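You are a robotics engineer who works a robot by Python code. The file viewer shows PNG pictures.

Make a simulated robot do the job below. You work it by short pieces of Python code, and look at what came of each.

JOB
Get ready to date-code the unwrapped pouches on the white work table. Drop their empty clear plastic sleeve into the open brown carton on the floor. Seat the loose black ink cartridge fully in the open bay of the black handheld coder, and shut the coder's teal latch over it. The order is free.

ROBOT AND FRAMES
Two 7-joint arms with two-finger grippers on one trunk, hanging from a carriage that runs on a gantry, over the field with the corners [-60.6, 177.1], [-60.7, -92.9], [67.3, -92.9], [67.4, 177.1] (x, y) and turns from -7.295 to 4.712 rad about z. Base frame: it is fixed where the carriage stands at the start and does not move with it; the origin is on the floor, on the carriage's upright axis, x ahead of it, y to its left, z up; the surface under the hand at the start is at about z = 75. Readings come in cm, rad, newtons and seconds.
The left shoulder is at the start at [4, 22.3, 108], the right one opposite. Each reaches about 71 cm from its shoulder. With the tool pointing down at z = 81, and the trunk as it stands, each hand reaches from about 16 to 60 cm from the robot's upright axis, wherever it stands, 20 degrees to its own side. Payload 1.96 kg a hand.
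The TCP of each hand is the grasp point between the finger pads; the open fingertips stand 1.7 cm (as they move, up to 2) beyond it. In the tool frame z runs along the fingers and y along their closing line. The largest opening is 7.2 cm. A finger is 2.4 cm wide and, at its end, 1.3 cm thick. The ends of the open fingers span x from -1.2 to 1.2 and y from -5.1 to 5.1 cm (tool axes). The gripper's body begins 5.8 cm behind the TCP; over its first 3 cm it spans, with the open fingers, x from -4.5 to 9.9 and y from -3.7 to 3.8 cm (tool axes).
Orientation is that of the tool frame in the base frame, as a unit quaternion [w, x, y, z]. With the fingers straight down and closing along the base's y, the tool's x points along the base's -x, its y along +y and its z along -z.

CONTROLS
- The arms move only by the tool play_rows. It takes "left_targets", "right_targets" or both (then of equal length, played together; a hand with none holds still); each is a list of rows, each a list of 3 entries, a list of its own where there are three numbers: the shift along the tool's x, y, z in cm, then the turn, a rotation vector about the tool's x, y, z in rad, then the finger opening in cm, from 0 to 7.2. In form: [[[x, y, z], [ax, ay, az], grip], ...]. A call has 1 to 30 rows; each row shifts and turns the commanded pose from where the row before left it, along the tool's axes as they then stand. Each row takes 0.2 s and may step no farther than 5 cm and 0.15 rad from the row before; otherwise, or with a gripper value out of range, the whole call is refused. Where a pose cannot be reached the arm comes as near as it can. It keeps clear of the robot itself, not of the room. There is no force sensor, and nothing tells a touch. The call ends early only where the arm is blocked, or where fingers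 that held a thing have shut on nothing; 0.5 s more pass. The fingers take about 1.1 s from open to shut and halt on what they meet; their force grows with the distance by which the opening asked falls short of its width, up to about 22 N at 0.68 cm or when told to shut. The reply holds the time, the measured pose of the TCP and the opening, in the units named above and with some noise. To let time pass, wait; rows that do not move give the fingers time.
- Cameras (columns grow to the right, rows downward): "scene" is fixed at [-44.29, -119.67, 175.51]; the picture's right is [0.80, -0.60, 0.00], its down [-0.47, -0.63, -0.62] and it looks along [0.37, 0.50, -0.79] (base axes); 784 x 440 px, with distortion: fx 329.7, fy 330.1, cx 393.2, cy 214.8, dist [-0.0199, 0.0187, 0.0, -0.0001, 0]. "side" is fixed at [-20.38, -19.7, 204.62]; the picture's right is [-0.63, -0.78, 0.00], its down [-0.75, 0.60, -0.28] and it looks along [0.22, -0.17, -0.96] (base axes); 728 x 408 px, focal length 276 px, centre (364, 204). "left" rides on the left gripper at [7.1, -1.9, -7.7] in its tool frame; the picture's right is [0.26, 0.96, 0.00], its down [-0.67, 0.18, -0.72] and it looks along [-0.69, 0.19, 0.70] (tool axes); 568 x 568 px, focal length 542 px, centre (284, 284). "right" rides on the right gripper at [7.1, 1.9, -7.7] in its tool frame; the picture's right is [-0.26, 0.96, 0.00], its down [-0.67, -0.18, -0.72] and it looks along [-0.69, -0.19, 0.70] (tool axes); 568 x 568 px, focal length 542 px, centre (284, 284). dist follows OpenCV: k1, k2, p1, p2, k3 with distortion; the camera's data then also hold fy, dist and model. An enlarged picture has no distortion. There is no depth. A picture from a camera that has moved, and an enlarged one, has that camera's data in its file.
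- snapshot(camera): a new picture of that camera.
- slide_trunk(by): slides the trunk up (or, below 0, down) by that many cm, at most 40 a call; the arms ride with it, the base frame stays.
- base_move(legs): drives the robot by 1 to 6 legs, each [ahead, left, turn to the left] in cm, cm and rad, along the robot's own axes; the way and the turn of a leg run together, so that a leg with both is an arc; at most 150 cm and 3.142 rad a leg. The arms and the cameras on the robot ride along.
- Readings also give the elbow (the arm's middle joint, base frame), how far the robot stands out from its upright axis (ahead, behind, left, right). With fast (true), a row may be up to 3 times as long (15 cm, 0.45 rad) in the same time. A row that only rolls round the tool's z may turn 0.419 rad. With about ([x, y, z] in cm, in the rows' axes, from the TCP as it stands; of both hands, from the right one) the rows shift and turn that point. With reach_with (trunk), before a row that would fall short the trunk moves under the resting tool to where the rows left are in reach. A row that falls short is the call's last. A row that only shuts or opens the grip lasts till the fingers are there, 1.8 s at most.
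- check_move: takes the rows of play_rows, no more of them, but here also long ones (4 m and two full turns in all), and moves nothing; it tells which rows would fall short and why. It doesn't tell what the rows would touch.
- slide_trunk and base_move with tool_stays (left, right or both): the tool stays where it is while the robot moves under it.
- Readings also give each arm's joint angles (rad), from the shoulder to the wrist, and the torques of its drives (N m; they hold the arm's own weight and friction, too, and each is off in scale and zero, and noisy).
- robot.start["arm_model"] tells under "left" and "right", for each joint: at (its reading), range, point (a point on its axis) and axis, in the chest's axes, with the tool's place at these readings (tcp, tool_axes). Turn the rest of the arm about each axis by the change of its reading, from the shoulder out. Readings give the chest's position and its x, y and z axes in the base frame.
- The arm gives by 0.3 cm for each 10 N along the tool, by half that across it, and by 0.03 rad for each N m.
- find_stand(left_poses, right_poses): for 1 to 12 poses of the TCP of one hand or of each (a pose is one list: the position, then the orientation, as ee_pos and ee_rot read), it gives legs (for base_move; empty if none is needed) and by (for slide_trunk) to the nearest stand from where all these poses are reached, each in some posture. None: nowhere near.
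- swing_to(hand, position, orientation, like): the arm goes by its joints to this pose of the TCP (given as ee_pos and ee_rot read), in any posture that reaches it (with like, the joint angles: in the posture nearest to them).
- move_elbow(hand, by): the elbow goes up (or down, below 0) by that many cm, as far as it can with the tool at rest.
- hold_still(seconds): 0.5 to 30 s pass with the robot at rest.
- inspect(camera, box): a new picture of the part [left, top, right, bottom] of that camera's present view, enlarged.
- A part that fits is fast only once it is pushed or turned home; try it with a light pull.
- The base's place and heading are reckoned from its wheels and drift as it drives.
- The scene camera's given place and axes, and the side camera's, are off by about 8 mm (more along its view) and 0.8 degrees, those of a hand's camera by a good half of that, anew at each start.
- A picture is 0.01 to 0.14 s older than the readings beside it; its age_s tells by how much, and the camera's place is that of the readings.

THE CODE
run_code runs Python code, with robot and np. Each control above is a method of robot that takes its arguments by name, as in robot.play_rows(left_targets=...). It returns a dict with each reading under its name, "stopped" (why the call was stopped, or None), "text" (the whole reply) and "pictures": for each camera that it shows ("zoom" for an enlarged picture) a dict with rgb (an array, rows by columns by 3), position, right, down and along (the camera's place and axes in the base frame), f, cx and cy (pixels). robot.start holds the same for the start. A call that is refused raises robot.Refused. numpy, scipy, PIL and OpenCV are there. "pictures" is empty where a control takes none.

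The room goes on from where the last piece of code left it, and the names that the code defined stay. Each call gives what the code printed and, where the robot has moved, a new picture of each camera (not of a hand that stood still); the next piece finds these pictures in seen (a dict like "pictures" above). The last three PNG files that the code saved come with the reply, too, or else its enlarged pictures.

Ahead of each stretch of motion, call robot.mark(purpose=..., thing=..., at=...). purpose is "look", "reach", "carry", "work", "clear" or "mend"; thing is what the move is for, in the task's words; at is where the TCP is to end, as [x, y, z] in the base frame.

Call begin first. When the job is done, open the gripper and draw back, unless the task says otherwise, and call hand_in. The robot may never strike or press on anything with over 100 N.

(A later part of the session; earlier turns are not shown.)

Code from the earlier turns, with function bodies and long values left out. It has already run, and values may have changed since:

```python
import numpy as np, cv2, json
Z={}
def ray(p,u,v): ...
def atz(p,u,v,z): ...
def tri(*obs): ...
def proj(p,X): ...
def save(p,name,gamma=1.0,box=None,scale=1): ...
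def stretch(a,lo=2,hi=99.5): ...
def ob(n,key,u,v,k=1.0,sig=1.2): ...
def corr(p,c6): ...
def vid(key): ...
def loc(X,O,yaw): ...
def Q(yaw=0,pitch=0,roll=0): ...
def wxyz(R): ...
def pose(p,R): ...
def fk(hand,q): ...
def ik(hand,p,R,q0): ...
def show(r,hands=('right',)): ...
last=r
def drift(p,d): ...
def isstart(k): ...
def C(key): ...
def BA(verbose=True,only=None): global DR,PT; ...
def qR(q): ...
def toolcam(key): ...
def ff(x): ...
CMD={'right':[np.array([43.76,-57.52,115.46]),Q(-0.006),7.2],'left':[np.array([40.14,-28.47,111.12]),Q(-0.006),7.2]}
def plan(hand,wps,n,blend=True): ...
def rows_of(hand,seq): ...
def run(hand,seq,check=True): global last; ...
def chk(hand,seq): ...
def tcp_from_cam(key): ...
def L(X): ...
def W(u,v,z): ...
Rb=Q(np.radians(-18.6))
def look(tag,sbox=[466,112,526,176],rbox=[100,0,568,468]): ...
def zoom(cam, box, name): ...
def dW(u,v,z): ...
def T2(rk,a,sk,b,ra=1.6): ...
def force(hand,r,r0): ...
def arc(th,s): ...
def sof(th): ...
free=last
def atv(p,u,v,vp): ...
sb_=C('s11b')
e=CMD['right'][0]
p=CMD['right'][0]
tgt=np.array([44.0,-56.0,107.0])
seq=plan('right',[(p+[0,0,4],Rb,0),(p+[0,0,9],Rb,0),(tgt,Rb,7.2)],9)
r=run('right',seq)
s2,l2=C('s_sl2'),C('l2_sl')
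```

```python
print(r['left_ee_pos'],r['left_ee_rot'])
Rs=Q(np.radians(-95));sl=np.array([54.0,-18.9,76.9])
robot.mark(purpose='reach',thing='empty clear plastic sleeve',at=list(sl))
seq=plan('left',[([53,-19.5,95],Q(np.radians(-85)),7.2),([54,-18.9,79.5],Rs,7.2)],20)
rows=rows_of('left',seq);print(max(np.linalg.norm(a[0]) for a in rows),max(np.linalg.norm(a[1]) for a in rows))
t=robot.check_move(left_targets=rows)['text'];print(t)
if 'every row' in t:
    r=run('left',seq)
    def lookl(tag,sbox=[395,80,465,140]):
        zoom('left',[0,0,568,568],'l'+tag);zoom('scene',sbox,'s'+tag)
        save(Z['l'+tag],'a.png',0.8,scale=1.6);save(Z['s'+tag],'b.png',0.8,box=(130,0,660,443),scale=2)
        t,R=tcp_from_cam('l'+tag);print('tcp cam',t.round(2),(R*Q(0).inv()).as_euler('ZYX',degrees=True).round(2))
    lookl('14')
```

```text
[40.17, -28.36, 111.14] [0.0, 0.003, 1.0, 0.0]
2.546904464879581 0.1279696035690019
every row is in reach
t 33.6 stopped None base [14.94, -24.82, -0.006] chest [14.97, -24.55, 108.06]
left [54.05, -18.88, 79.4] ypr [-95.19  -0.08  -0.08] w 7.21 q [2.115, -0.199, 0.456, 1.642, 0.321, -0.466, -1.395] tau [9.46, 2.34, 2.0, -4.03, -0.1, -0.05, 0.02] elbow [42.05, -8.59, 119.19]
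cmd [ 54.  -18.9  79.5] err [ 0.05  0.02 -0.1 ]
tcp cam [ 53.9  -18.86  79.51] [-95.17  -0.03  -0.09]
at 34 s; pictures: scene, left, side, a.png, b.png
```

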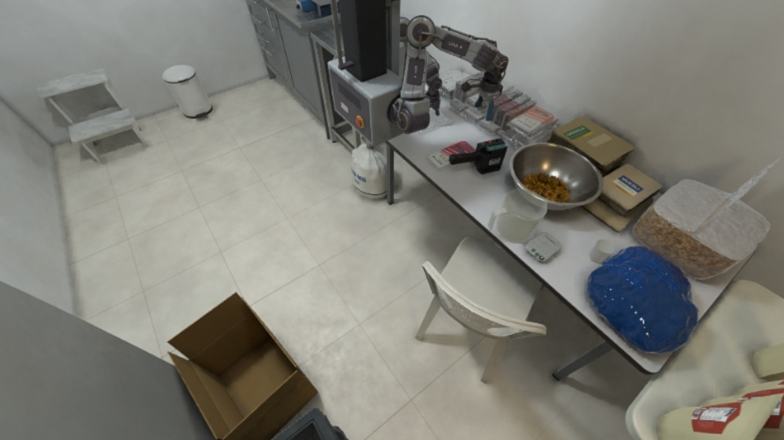

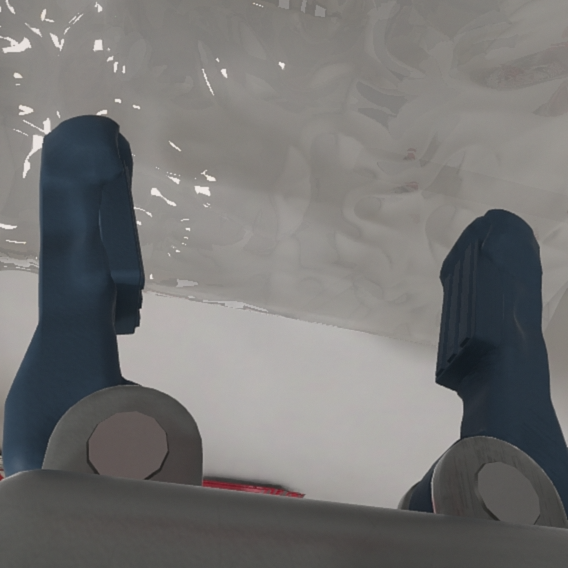

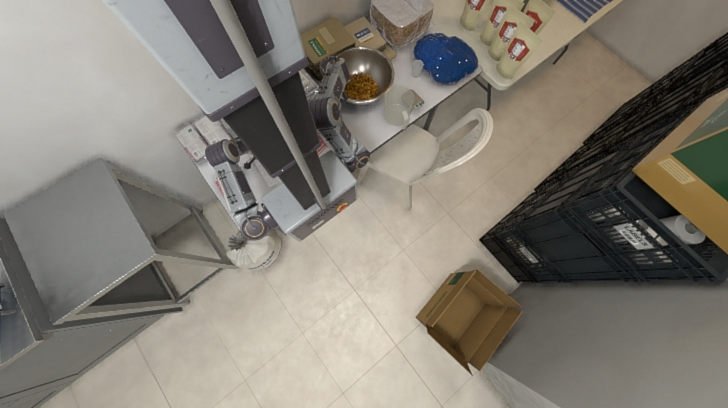

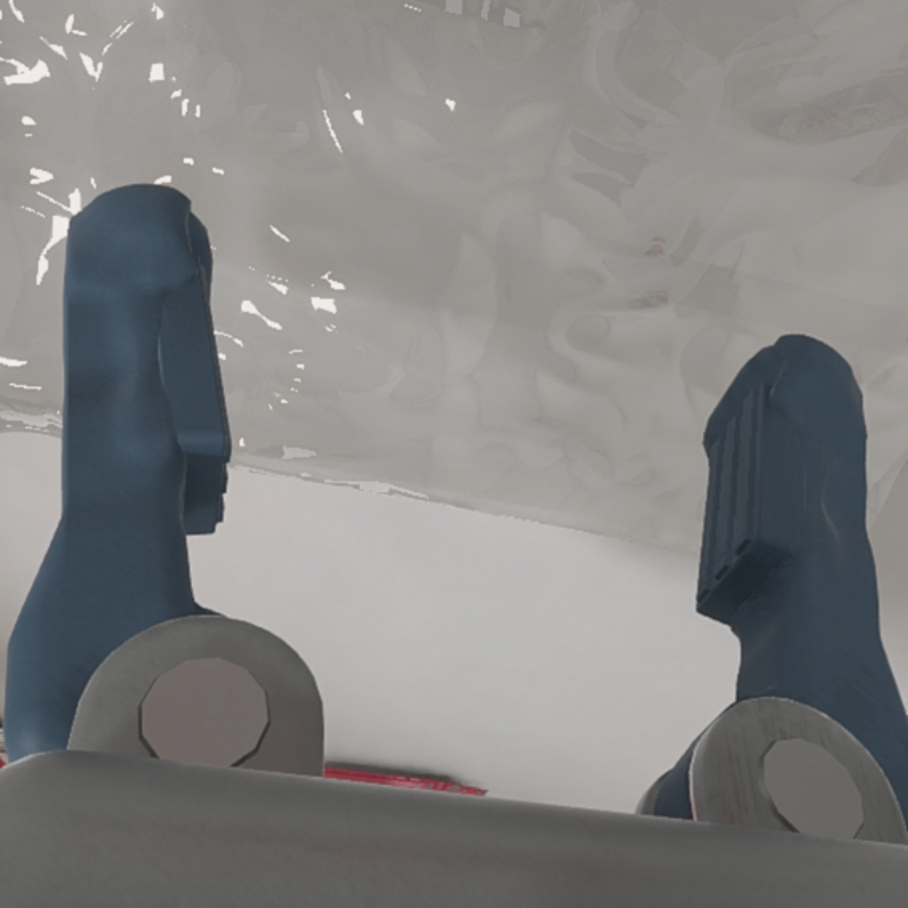

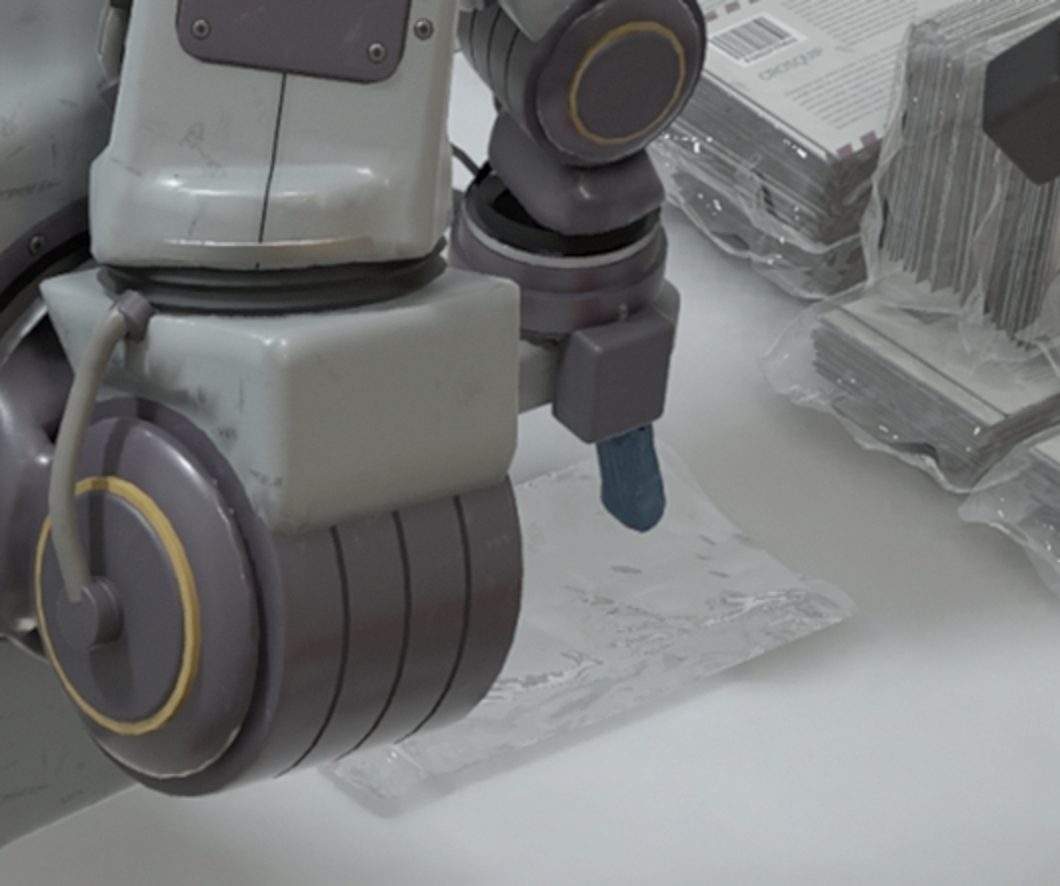

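```python
freeL=last
seq=[(np.array([54,-18.9,z]),Rs,7.2) for z in(78.9,78.1,77.5,77.1,76.85,76.75)]
r=run('left',seq);print('F',force('left',r,freeL));lookl('15')
```

```text
t 35.1 stopped None base [14.93, -24.82, -0.006] chest [14.99, -24.55, 108.07]
left [54.02, -18.92, 76.78] ypr [-95.11  -0.16   0.01] w 7.21 q [2.033, -0.218, 0.426, 1.599, 0.312, -0.424, -1.4] tau [8.7, 1.75, 1.98, -2.8, -0.03, 0.13, 0.07] elbow [42.92, -9.3, 117.22]
cmd [ 54.   -18.9   76.75] err [ 0.02 -0.02  0.03]
F [ 2.  -0.4  1. ]
tcp cam [ 53.95 -18.94  76.87] [-95.21   0.    -0.07]
at 35 s; pictures: scene, left, side, a.png, b.png
```

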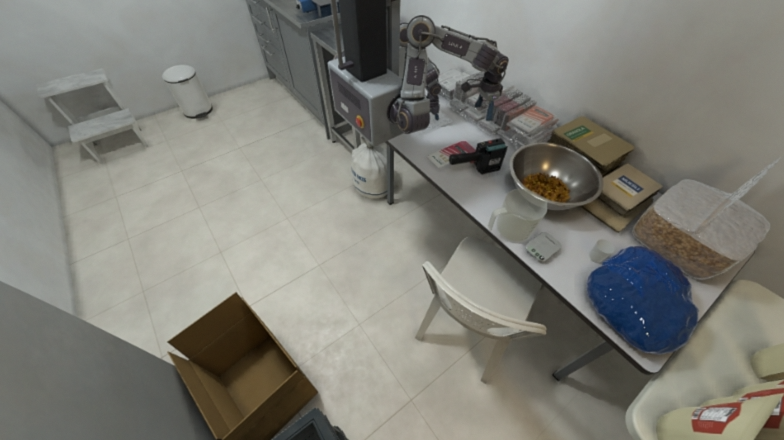

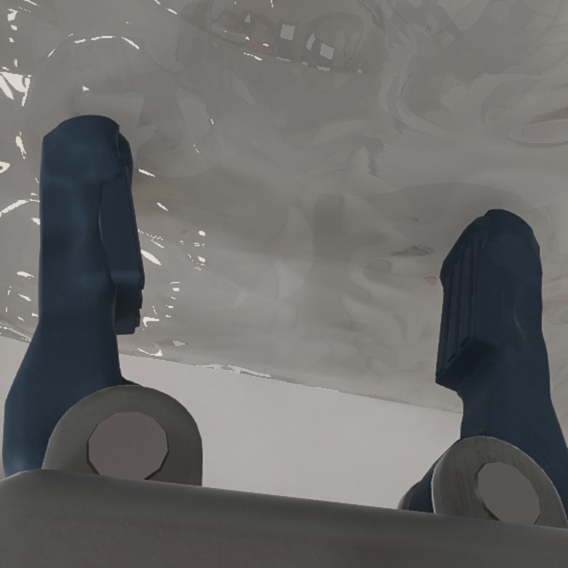

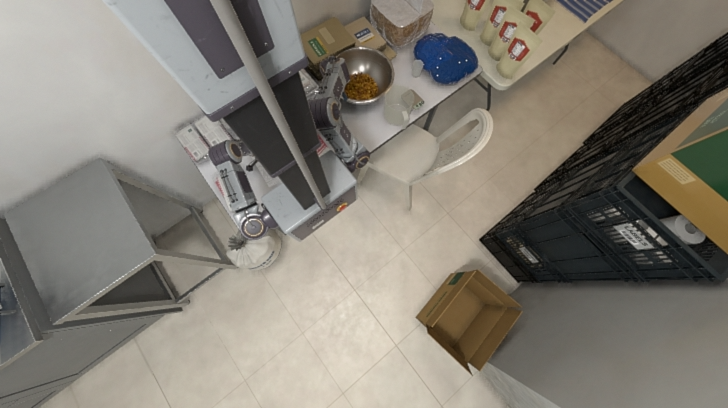

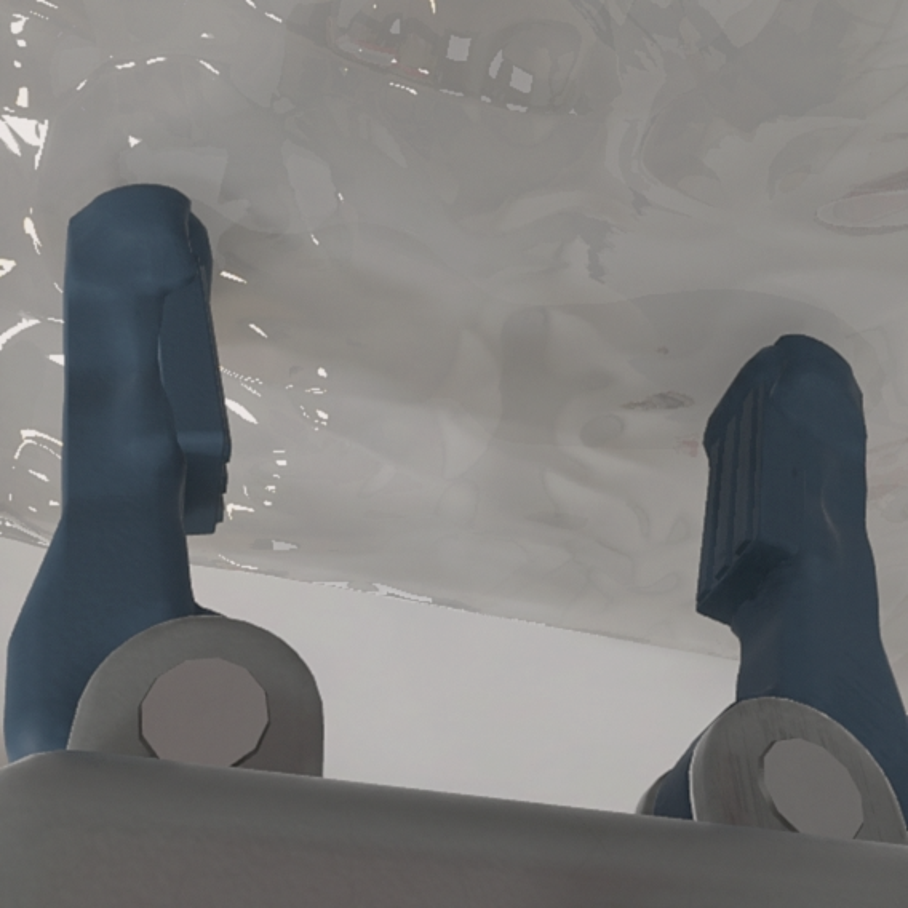

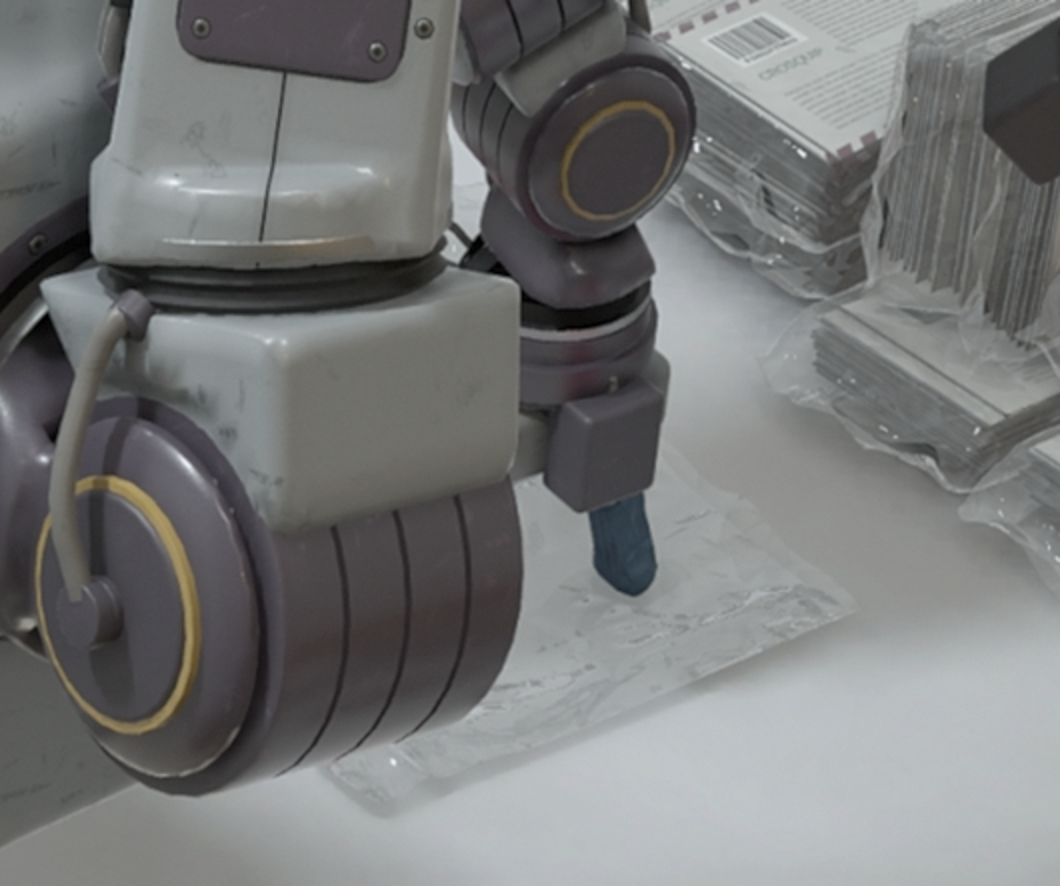

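```python
seq=[(np.array([54,-18.9,z]),Rs,g) for z,g in((76.75,6.3),(76.78,5.3),(76.82,4.3),(76.85,3.3),(76.85,2.3),(76.85,1.3),(76.85,0.0))]
r=run('left',seq);print('F',force('left',r,freeL));lookl('16')
```

```text
t 44.2 stopped None base [14.94, -24.82, -0.006] chest [14.98, -24.55, 108.06]
left [54.01, -18.91, 76.82] ypr [-95.11  -0.15   0.17] w 0.17 q [2.037, -0.218, 0.426, 1.604, 0.311, -0.421, -1.398] tau [10.03, 3.04, 2.25, -3.03, 0.01, 0.01, 0.03] elbow [42.7, -9.27, 117.38]
cmd [ 54.   -18.9   76.85] err [ 0.01 -0.01 -0.03]
F [ 2.7 -1.5 -4.1]
tcp cam [ 54.05 -18.83  77.07] [-95.15  -0.14   0.15]
at 44 s; pictures: scene, left, side, a.png, b.png
```

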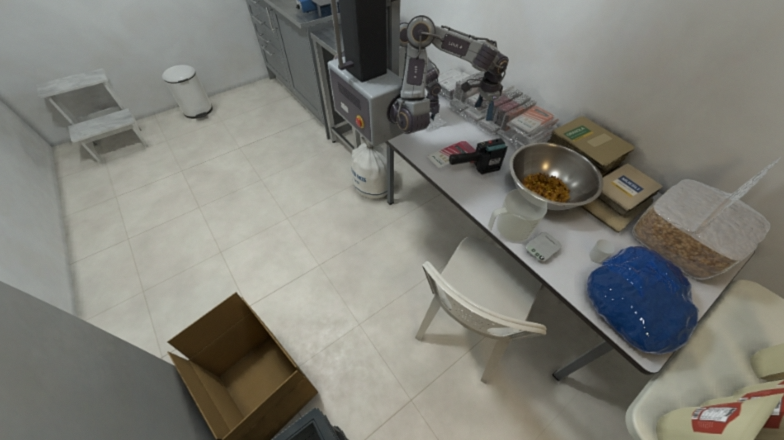

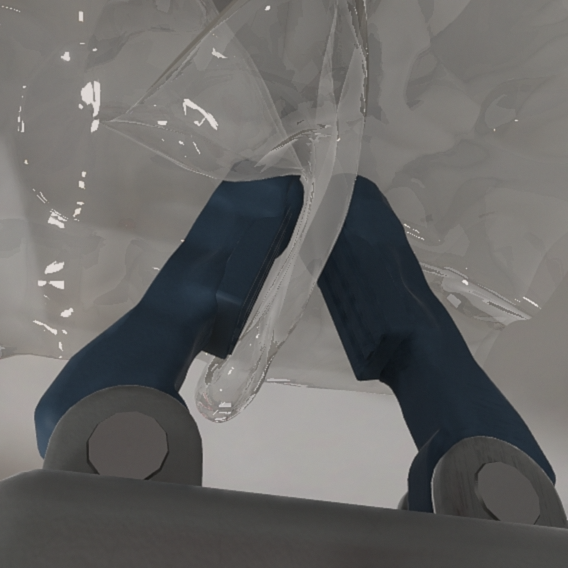

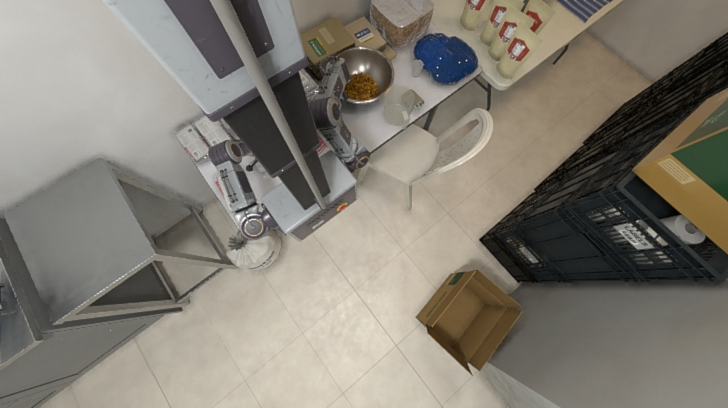

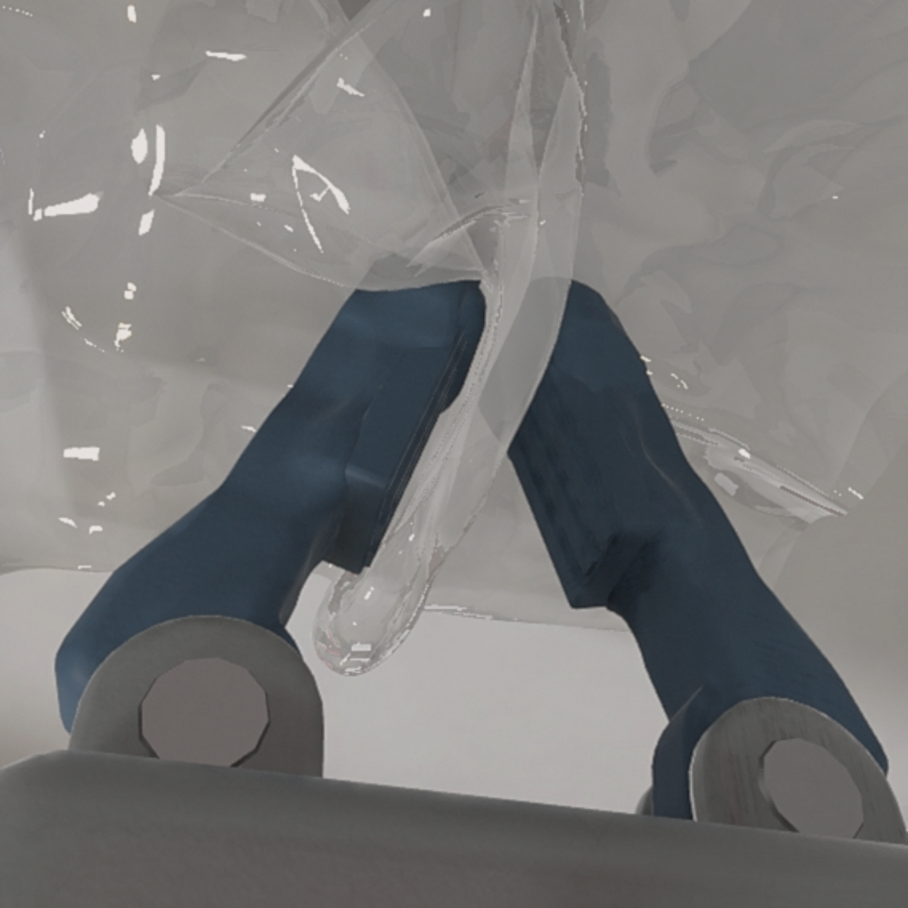

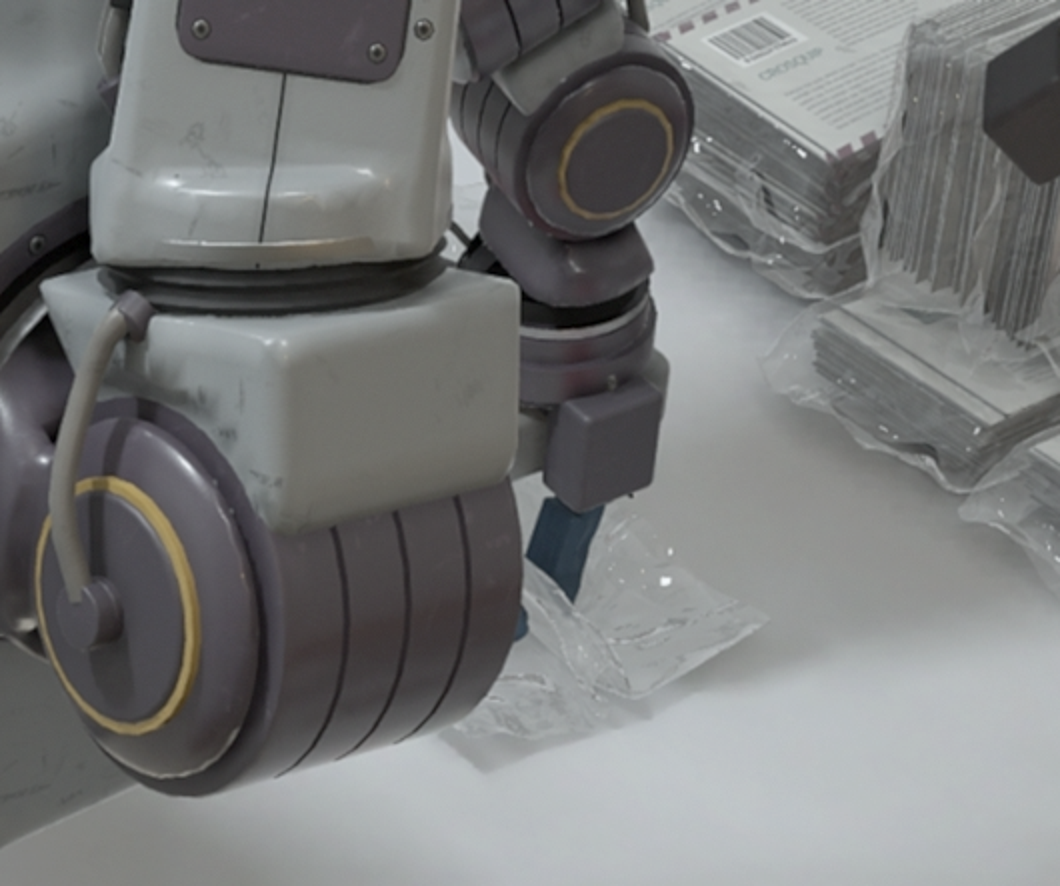

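```python
Z['d2']=seen['side'];d2=C('d2');s0=C('s0')
print('crate foot',atz(d2,481,239,0),atz(d2,520,281,0),'rack foot',atz(d2,235,268,0),'rack top',atz(d2,156,250,90),'pillar',atz(d2,486,364,0))
for z in(60,90,120,140): print(z,atz(s0,315,408,z).round(0),atz(d2,634,168,z).round(0),atz(d2,617,185,z).round(0))
box=np.mean([PT['f3'],PT['f4'],PT['f5'],[-84.5,-78.5,46]],0);print('box',box)
robot.mark(purpose='carry',thing='empty clear plastic sleeve',at=[-72.3,-56.3,42.0])
seq=plan('left',[([54,-18.9,87],Rs,0),([52,-12,94],Rs,0)],9)
r=run('left',seq);lookl('17',sbox=[390,55,470,140])
```

```text
crate foot [ -49.54180737 -108.47316469    0.        ] [ -88.2244476  -108.81056379    0.        ] rack foot [45.85212841 45.69369587  0.        ] rack top [43.01138497 38.42689123 90.        ] pillar [-110.43593628  -51.87773769    0.        ]
60 [-53. -93.  60.] [ -66. -179.   60.] [ -67. -163.   60.]
90 [ -51. -100.   90.] [ -57. -146.   90.] [ -57. -134.   90.]
120 [ -49. -107.  120.] [ -47. -113.  120.] [ -47. -104.  120.]
140 [ -47. -111.  140.] [-41. -91. 140.] [-41. -84. 140.]
box [-72.54856053 -56.09446869  45.80227325]
t 46.7 stopped None base [14.94, -24.82, -0.006] chest [14.97, -24.55, 108.13]
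left [52.06, -12.15, 93.94] ypr [-95.11  -0.08   0.08] w 0.17 q [2.621, 0.047, 0.45, 1.946, 0.34, -0.705, -1.501] tau [8.42, 2.23, 2.0, -5.42, 0.08, -0.03, -0.01] elbow [34.27, -2.37, 129.54]
cmd [ 52. -12.  94.] err [ 0.06 -0.15 -0.06]
tcp cam [ 51.95 -12.15  94.26] [-95.09   0.02   0.06]
at 47 s; pictures: scene, left, side, a.png, b.png
```

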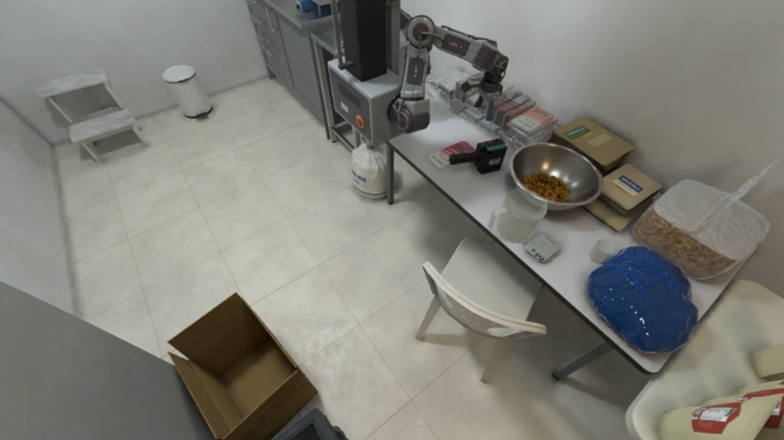

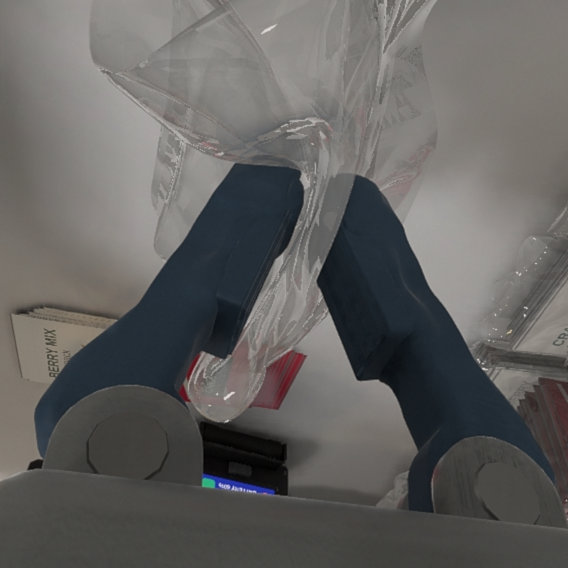

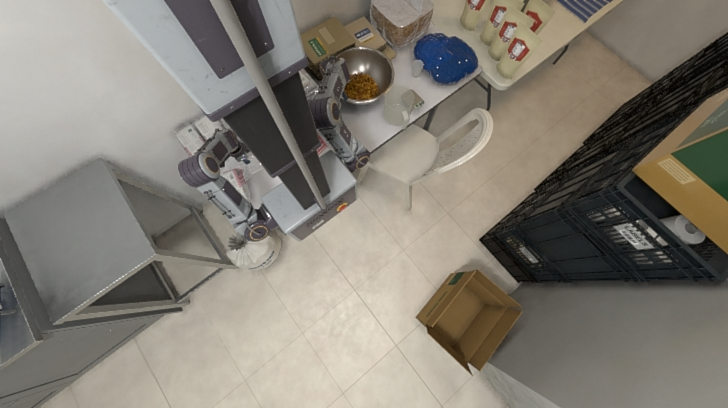

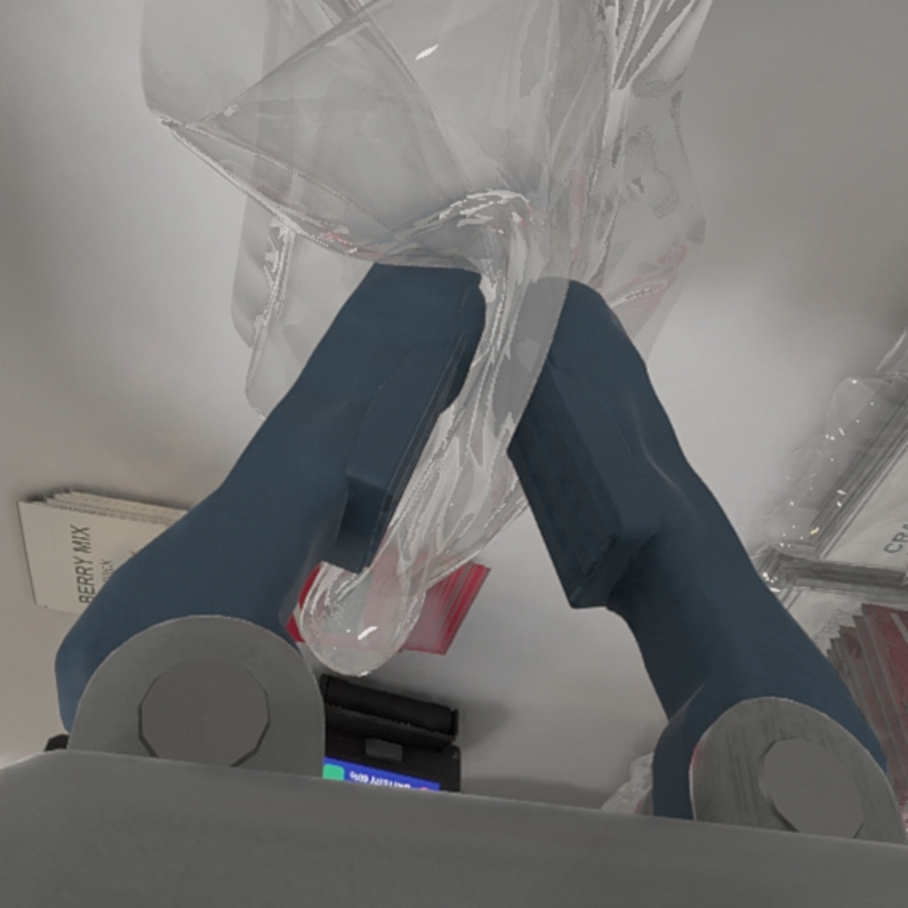

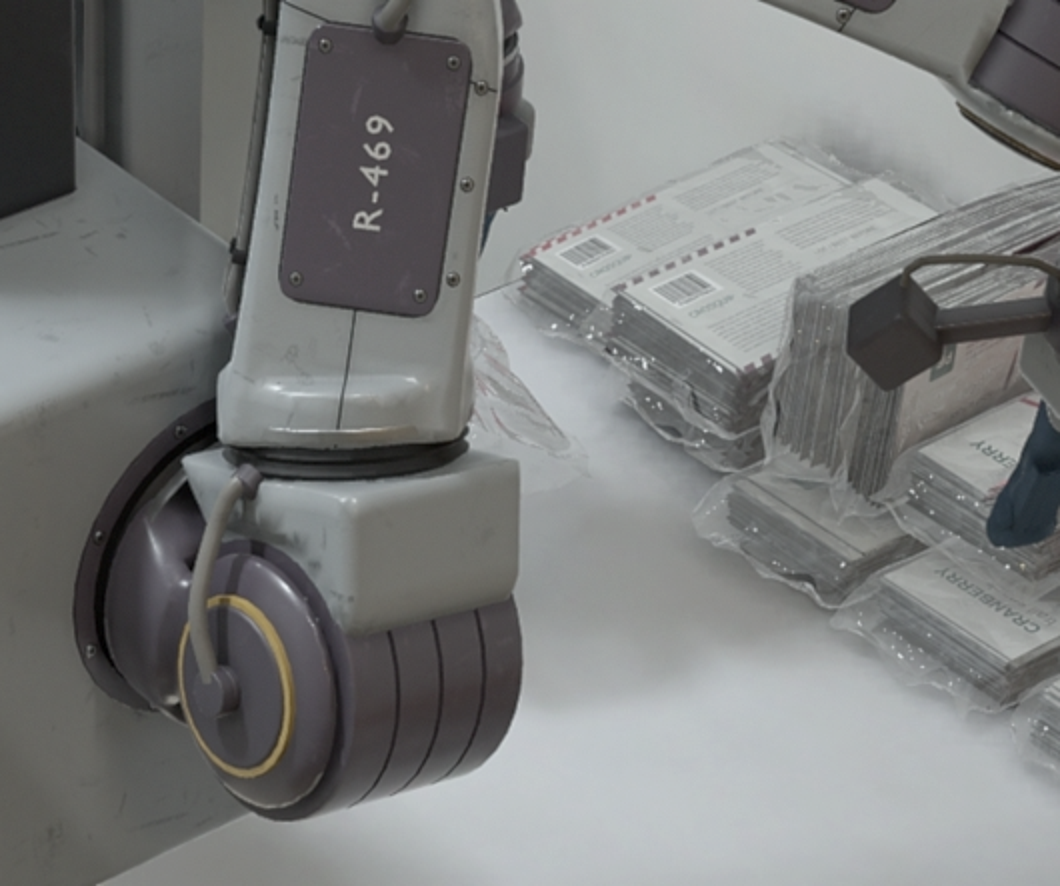

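```python
def R2(a): return np.array([[np.cos(a),-np.sin(a)],[np.sin(a),np.cos(a)]])
b0=np.array([14.97,-24.6]);h0=-0.006
relL=R2(-h0)@(np.array(r['left_ee_pos'][:2])-b0);relR=R2(-h0)@(np.array(r['right_ee_pos'][:2])-b0)
th=3.1;b1=box[:2]-R2(h0+th)@relL
def Vm(t): return np.array([[np.sin(t),-(1-np.cos(t))],[1-np.cos(t),np.sin(t)]])/th
v=np.linalg.solve(Vm(th),R2(-h0)@(b1-b0));print(b1,v)
ok=True
for t in np.linspace(0,th,11):
    b=b0+R2(h0)@Vm(t)@v;l=b+R2(h0+t)@relL;q=b+R2(h0+t)@relR
    print(round(np.degrees(t)),b.round(0),l.round(0),q.round(0))
    if min(np.linalg.norm(l-[43,38]),np.linalg.norm(q-[43,38]))<18: ok=False
if ok:
    r=robot.base_move(legs=[[float(v[0]),float(v[1]),th]]);last=r;show(r,('left','right'))
```

```text
[-34.97295855 -45.19746284] [-33.99605502  76.54494779]
0 [ 15. -25.] [ 52. -12.] [ 44. -56.]
18 [ 10. -18.] [42.  6.] [ 48. -39.]
36 [  4. -12.] [27. 19.] [ 46. -21.]
53 [-4. -9.] [ 9. 28.] [39. -5.]
71 [-12.  -8.] [-12.  31.] [27.  9.]
89 [-20. -10.] [-32.  27.] [12. 18.]
107 [-27. -15.] [-50.  17.] [-5. 22.]
124 [-33. -21.] [-64.   3.] [-23.  21.]
142 [-36. -29.] [-73. -16.] [-40.  14.]
160 [-37. -37.] [-76. -36.] [-53.   3.]
178 [-35. -45.] [-73. -56.] [-63. -12.]
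t 57.9 stopped None base [-34.58, -45.6, 3.13] chest [-34.37, -45.76, 108.08]
left [-71.58, -58.02, 94.1] ypr [84.57 -0.01 -0.16] w 0.17 q [2.62, 0.047, 0.449, 1.941, 0.34, -0.714, -1.504] tau [8.02, 2.03, 2.19, -5.19, -0.06, -0.03, 0.03] elbow [-53.69, -67.25, 129.28]
right [-63.49, -13.8, 106.48] ypr [161.11  -0.08   0.24] w 7.23 q [2.962, -0.318, -0.77, 2.075, -0.745, -1.033, 0.232] tau [5.99, -0.57, -1.47, -3.5, -0.02, 0.03, 0.03] elbow [-44.42, -29.53, 132.82]
at 58 s; pictures: scene, right, left, side
```

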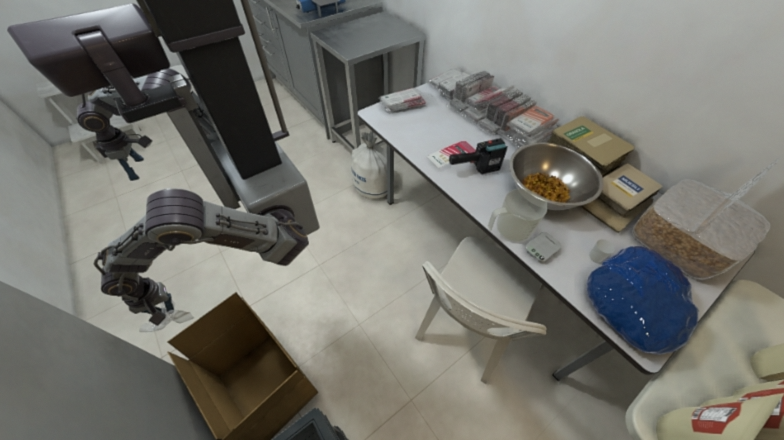

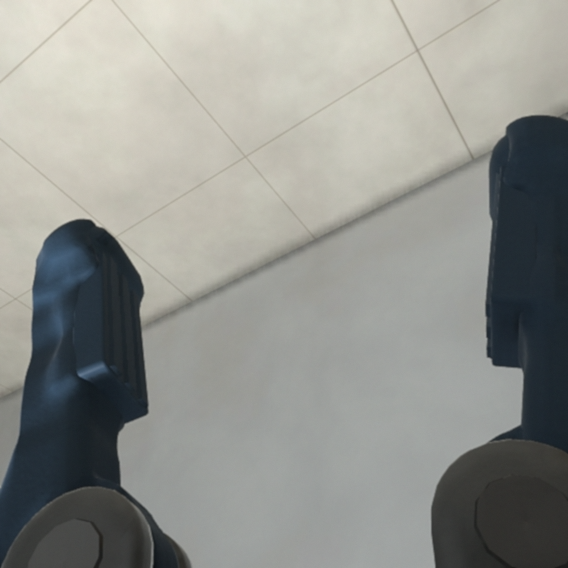

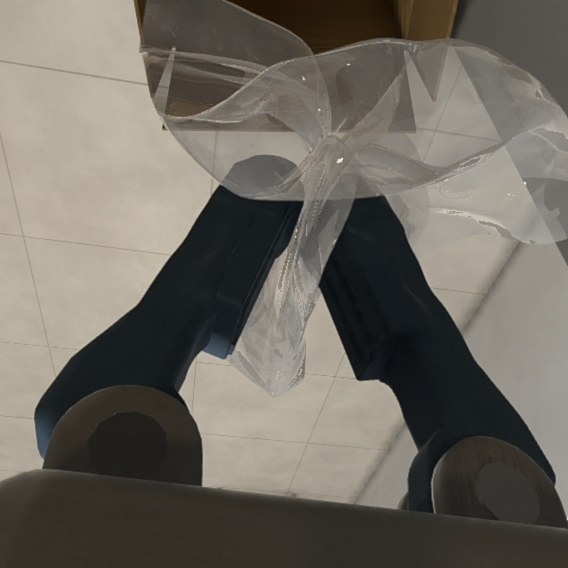

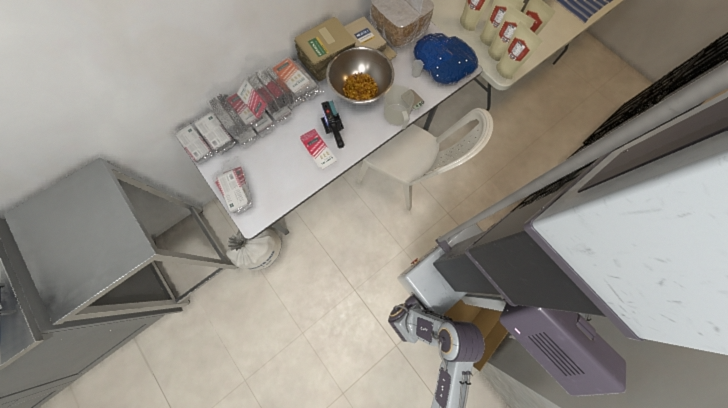

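```python
Z['l18']=seen['left'];l18=C('l18')
print(atz(l18,163,130,45.4),PT['f3'],atz(l18,416,132,45.4),PT['f2'])
zoom('scene',[100,260,220,350],'s18');p=C('s18');im=p['rgb'].copy()
u=proj(p,np.array(r['left_ee_pos'])+[0,0,-1.9]);cv2.circle(im,(int(u[0]),int(u[1])),3,(255,0,0),-1);save(im,'a.png',0.8,scale=1.4)
print(r['trunk travel left (down, up)'],r['stands out'])
```

```text
[-61.56450839 -30.63409896  45.4       ] [-61.01938916 -31.01970023  45.3003105 ] [-90.61063857 -35.23512061  45.4       ] [-89.94609502 -35.5680687   45.45630496]
[-40.4, 43.6] [41.4, 9.4, 28.5, 36.7]
at 61 s; pictures: a.png
```

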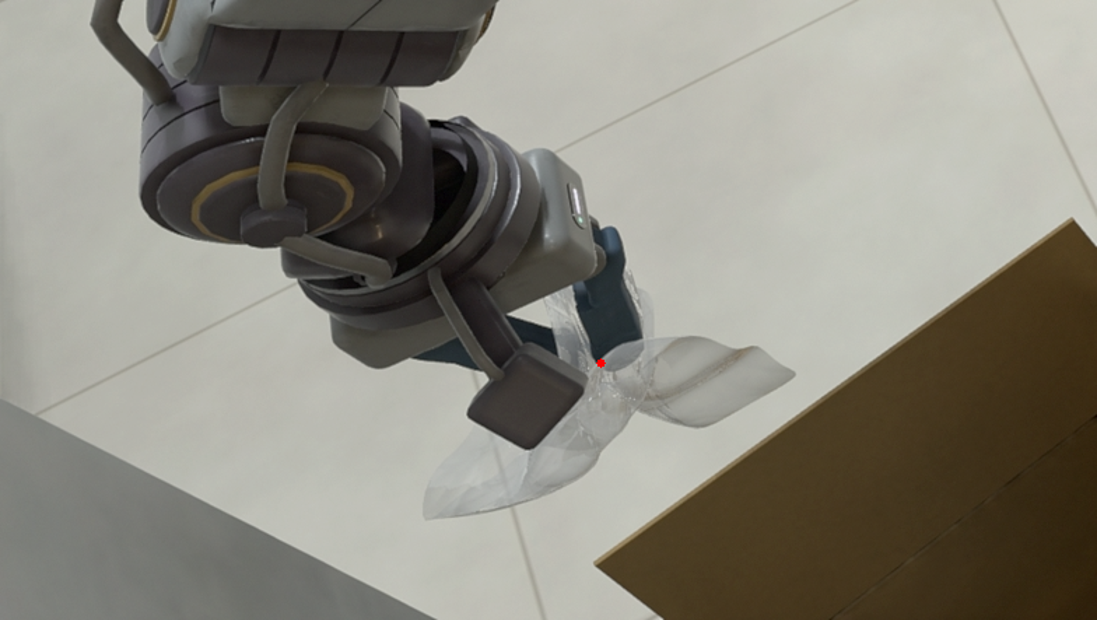

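```python
robot.mark(purpose='carry',thing='empty clear plastic sleeve',at=[-72.8,-55.5,41.0])
r=robot.slide_trunk(by=-36);last=r;show(r,('left',))
if not r['stopped']:
    CMD['left']=[np.array(r['left_ee_pos']),qR(r['left_ee_rot']),0]
    Rd=CMD['left'][1]
    seq=plan('left',[([-72.8,-55.5,50],Rd,0),([-72.8,-55.5,41],Rd,0)],8)
    r=run('left',seq)
    zoom('scene',[150,270,350,440],'s19');save(Z['s19'],'a.png',0.7,scale=1.4)
```

```text
t 66.4 stopped None base [-34.58, -45.58, 3.128] chest [-34.48, -45.69, 72.09]
left [-71.64, -57.89, 58.11] ypr [84.49 -0.09 -0.24] w 0.17 q [2.62, 0.049, 0.45, 1.939, 0.346, -0.716, -1.506] tau [7.83, 2.16, 2.28, -5.02, 0.07, 0.1, 0.04] elbow [-54.01, -67.49, 93.41]
t 68.6 stopped None base [-34.58, -45.58, 3.128] chest [-34.47, -45.69, 72.09]
left [-72.73, -55.61, 40.83] ypr [84.57 -0.01 -0.16] w 0.17 q [2.073, -0.122, 0.363, 1.726, 0.278, -0.354, -1.464] tau [9.55, 1.35, 2.07, -3.28, -0.03, 0.06, 0.03] elbow [-62.38, -63.32, 81.73]
cmd [-72.8 -55.5  41. ] err [ 0.07 -0.11 -0.17]
at 69 s; pictures: scene, right, left, side, a.png
```

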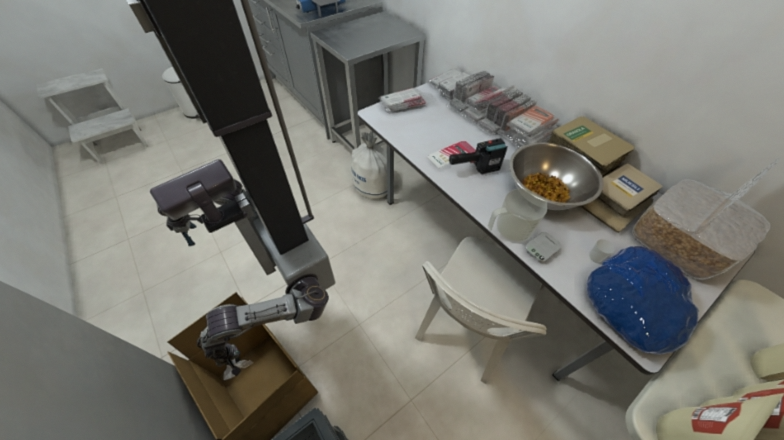

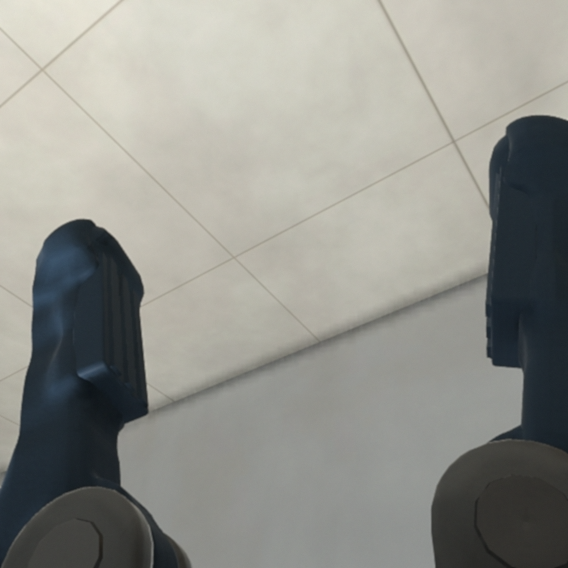

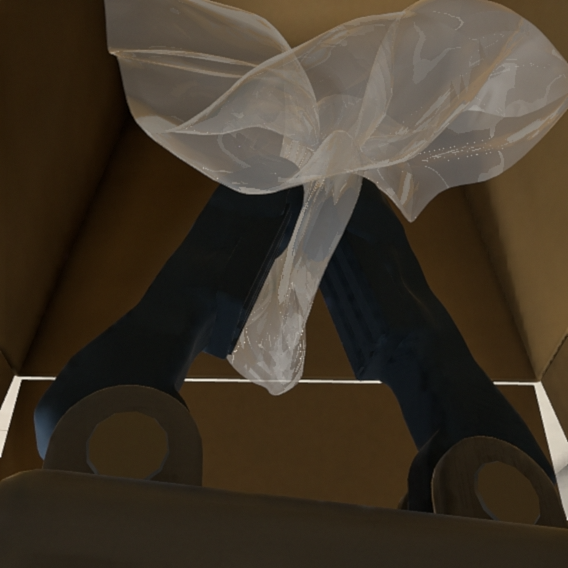

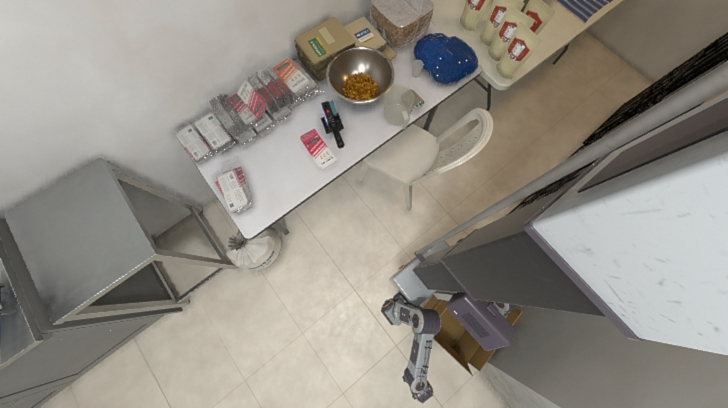

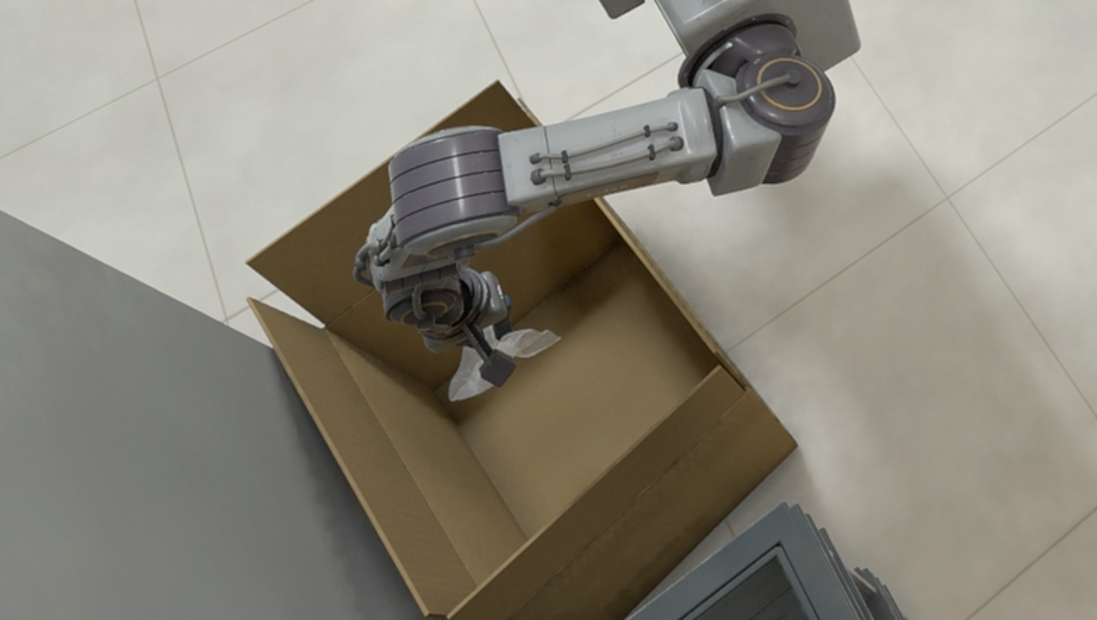

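```python
robot.mark(purpose='clear',thing='empty clear plastic sleeve',at=[-69.0,-55.5,68.0])
r=run('left',[(CMD['left'][0],Rd,7.2)])
zoom('scene',[150,270,350,440],'s20');save(Z['s20'],'a.png',0.7,scale=1.4)
```

```text
t 70.2 stopped None base [-34.58, -45.58, 3.128] chest [-34.47, -45.69, 72.09]
left [-72.74, -55.61, 40.84] ypr [84.49 -0.01 -0.16] w 7.2 q [2.075, -0.122, 0.363, 1.726, 0.278, -0.354, -1.464] tau [9.83, 1.81, 2.19, -3.16, -0.01, 0.02, 0.04] elbow [-62.38, -63.32, 81.73]
cmd [-72.8 -55.5  41. ] err [ 0.06 -0.11 -0.16]
at 70 s; pictures: scene, left, side, a.png
```

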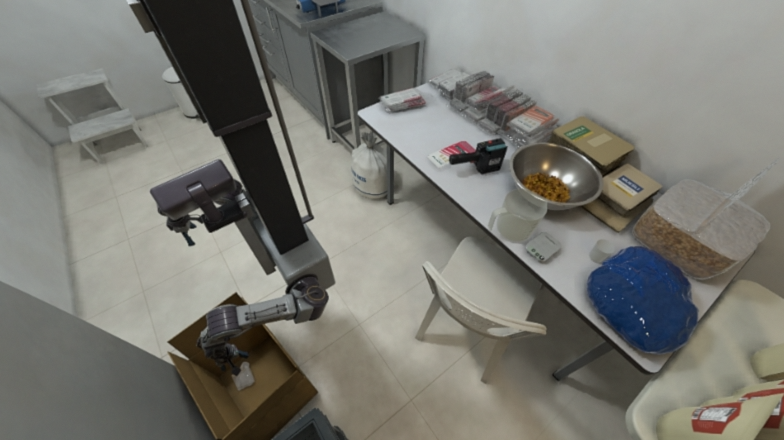

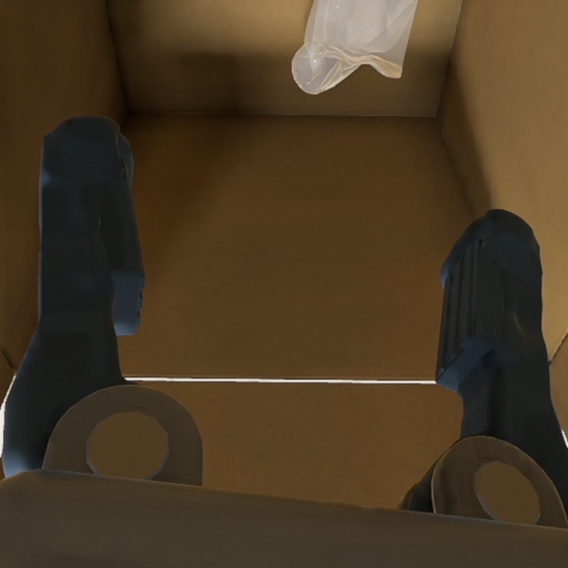

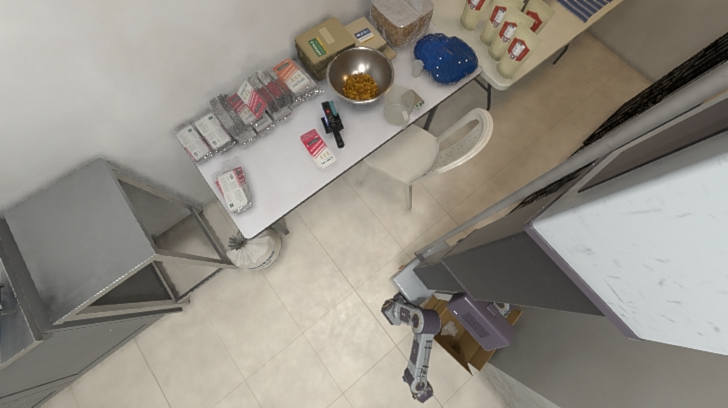

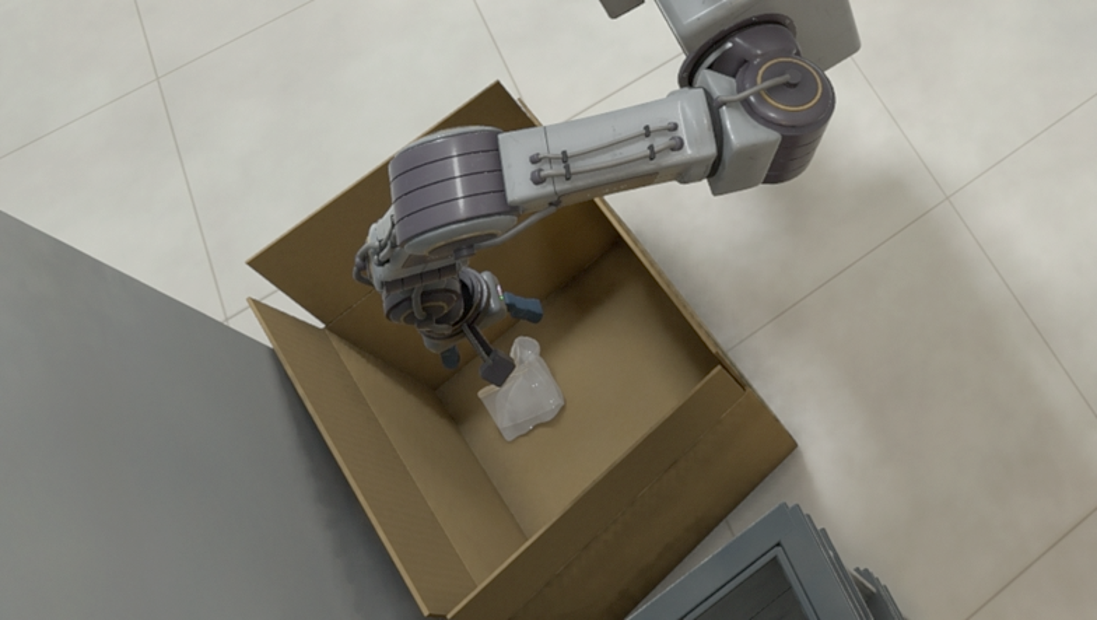

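```python
seq=plan('left',[([-72.8,-55.5,56],Rd,7.2),([-69,-55.5,68],Rd,7.2)],10)
r=run('left',seq)
zoom('scene',[150,280,350,440],'s21');save(Z['s21'],'a.png',0.7,scale=1.4)
zoom('scene',[478,136,510,162],'s21b');save(Z['s21b'],'b.png',0.55,scale=1.5)
zoom('scene',[420,110,550,210],'s21c');save(Z['s21c'],'c.png',0.9)
```

```text
t 73.9 stopped None base [-34.58, -45.58, 3.128] chest [-34.47, -45.69, 72.06]
left [-68.89, -55.54, 68.03] ypr [84.57 -0.08 -0.08] w 7.2 q [2.883, 0.063, 0.553, 1.908, 0.36, -1.018, -1.435] tau [6.34, 2.25, 1.6, -6.52, 0.0, -0.06, 0.01] elbow [-47.68, -68.05, 96.86]
cmd [-69.  -55.5  68. ] err [ 0.11 -0.04  0.03]
at 74 s; pictures: scene, left, side, a.png, b.png, c.png
```

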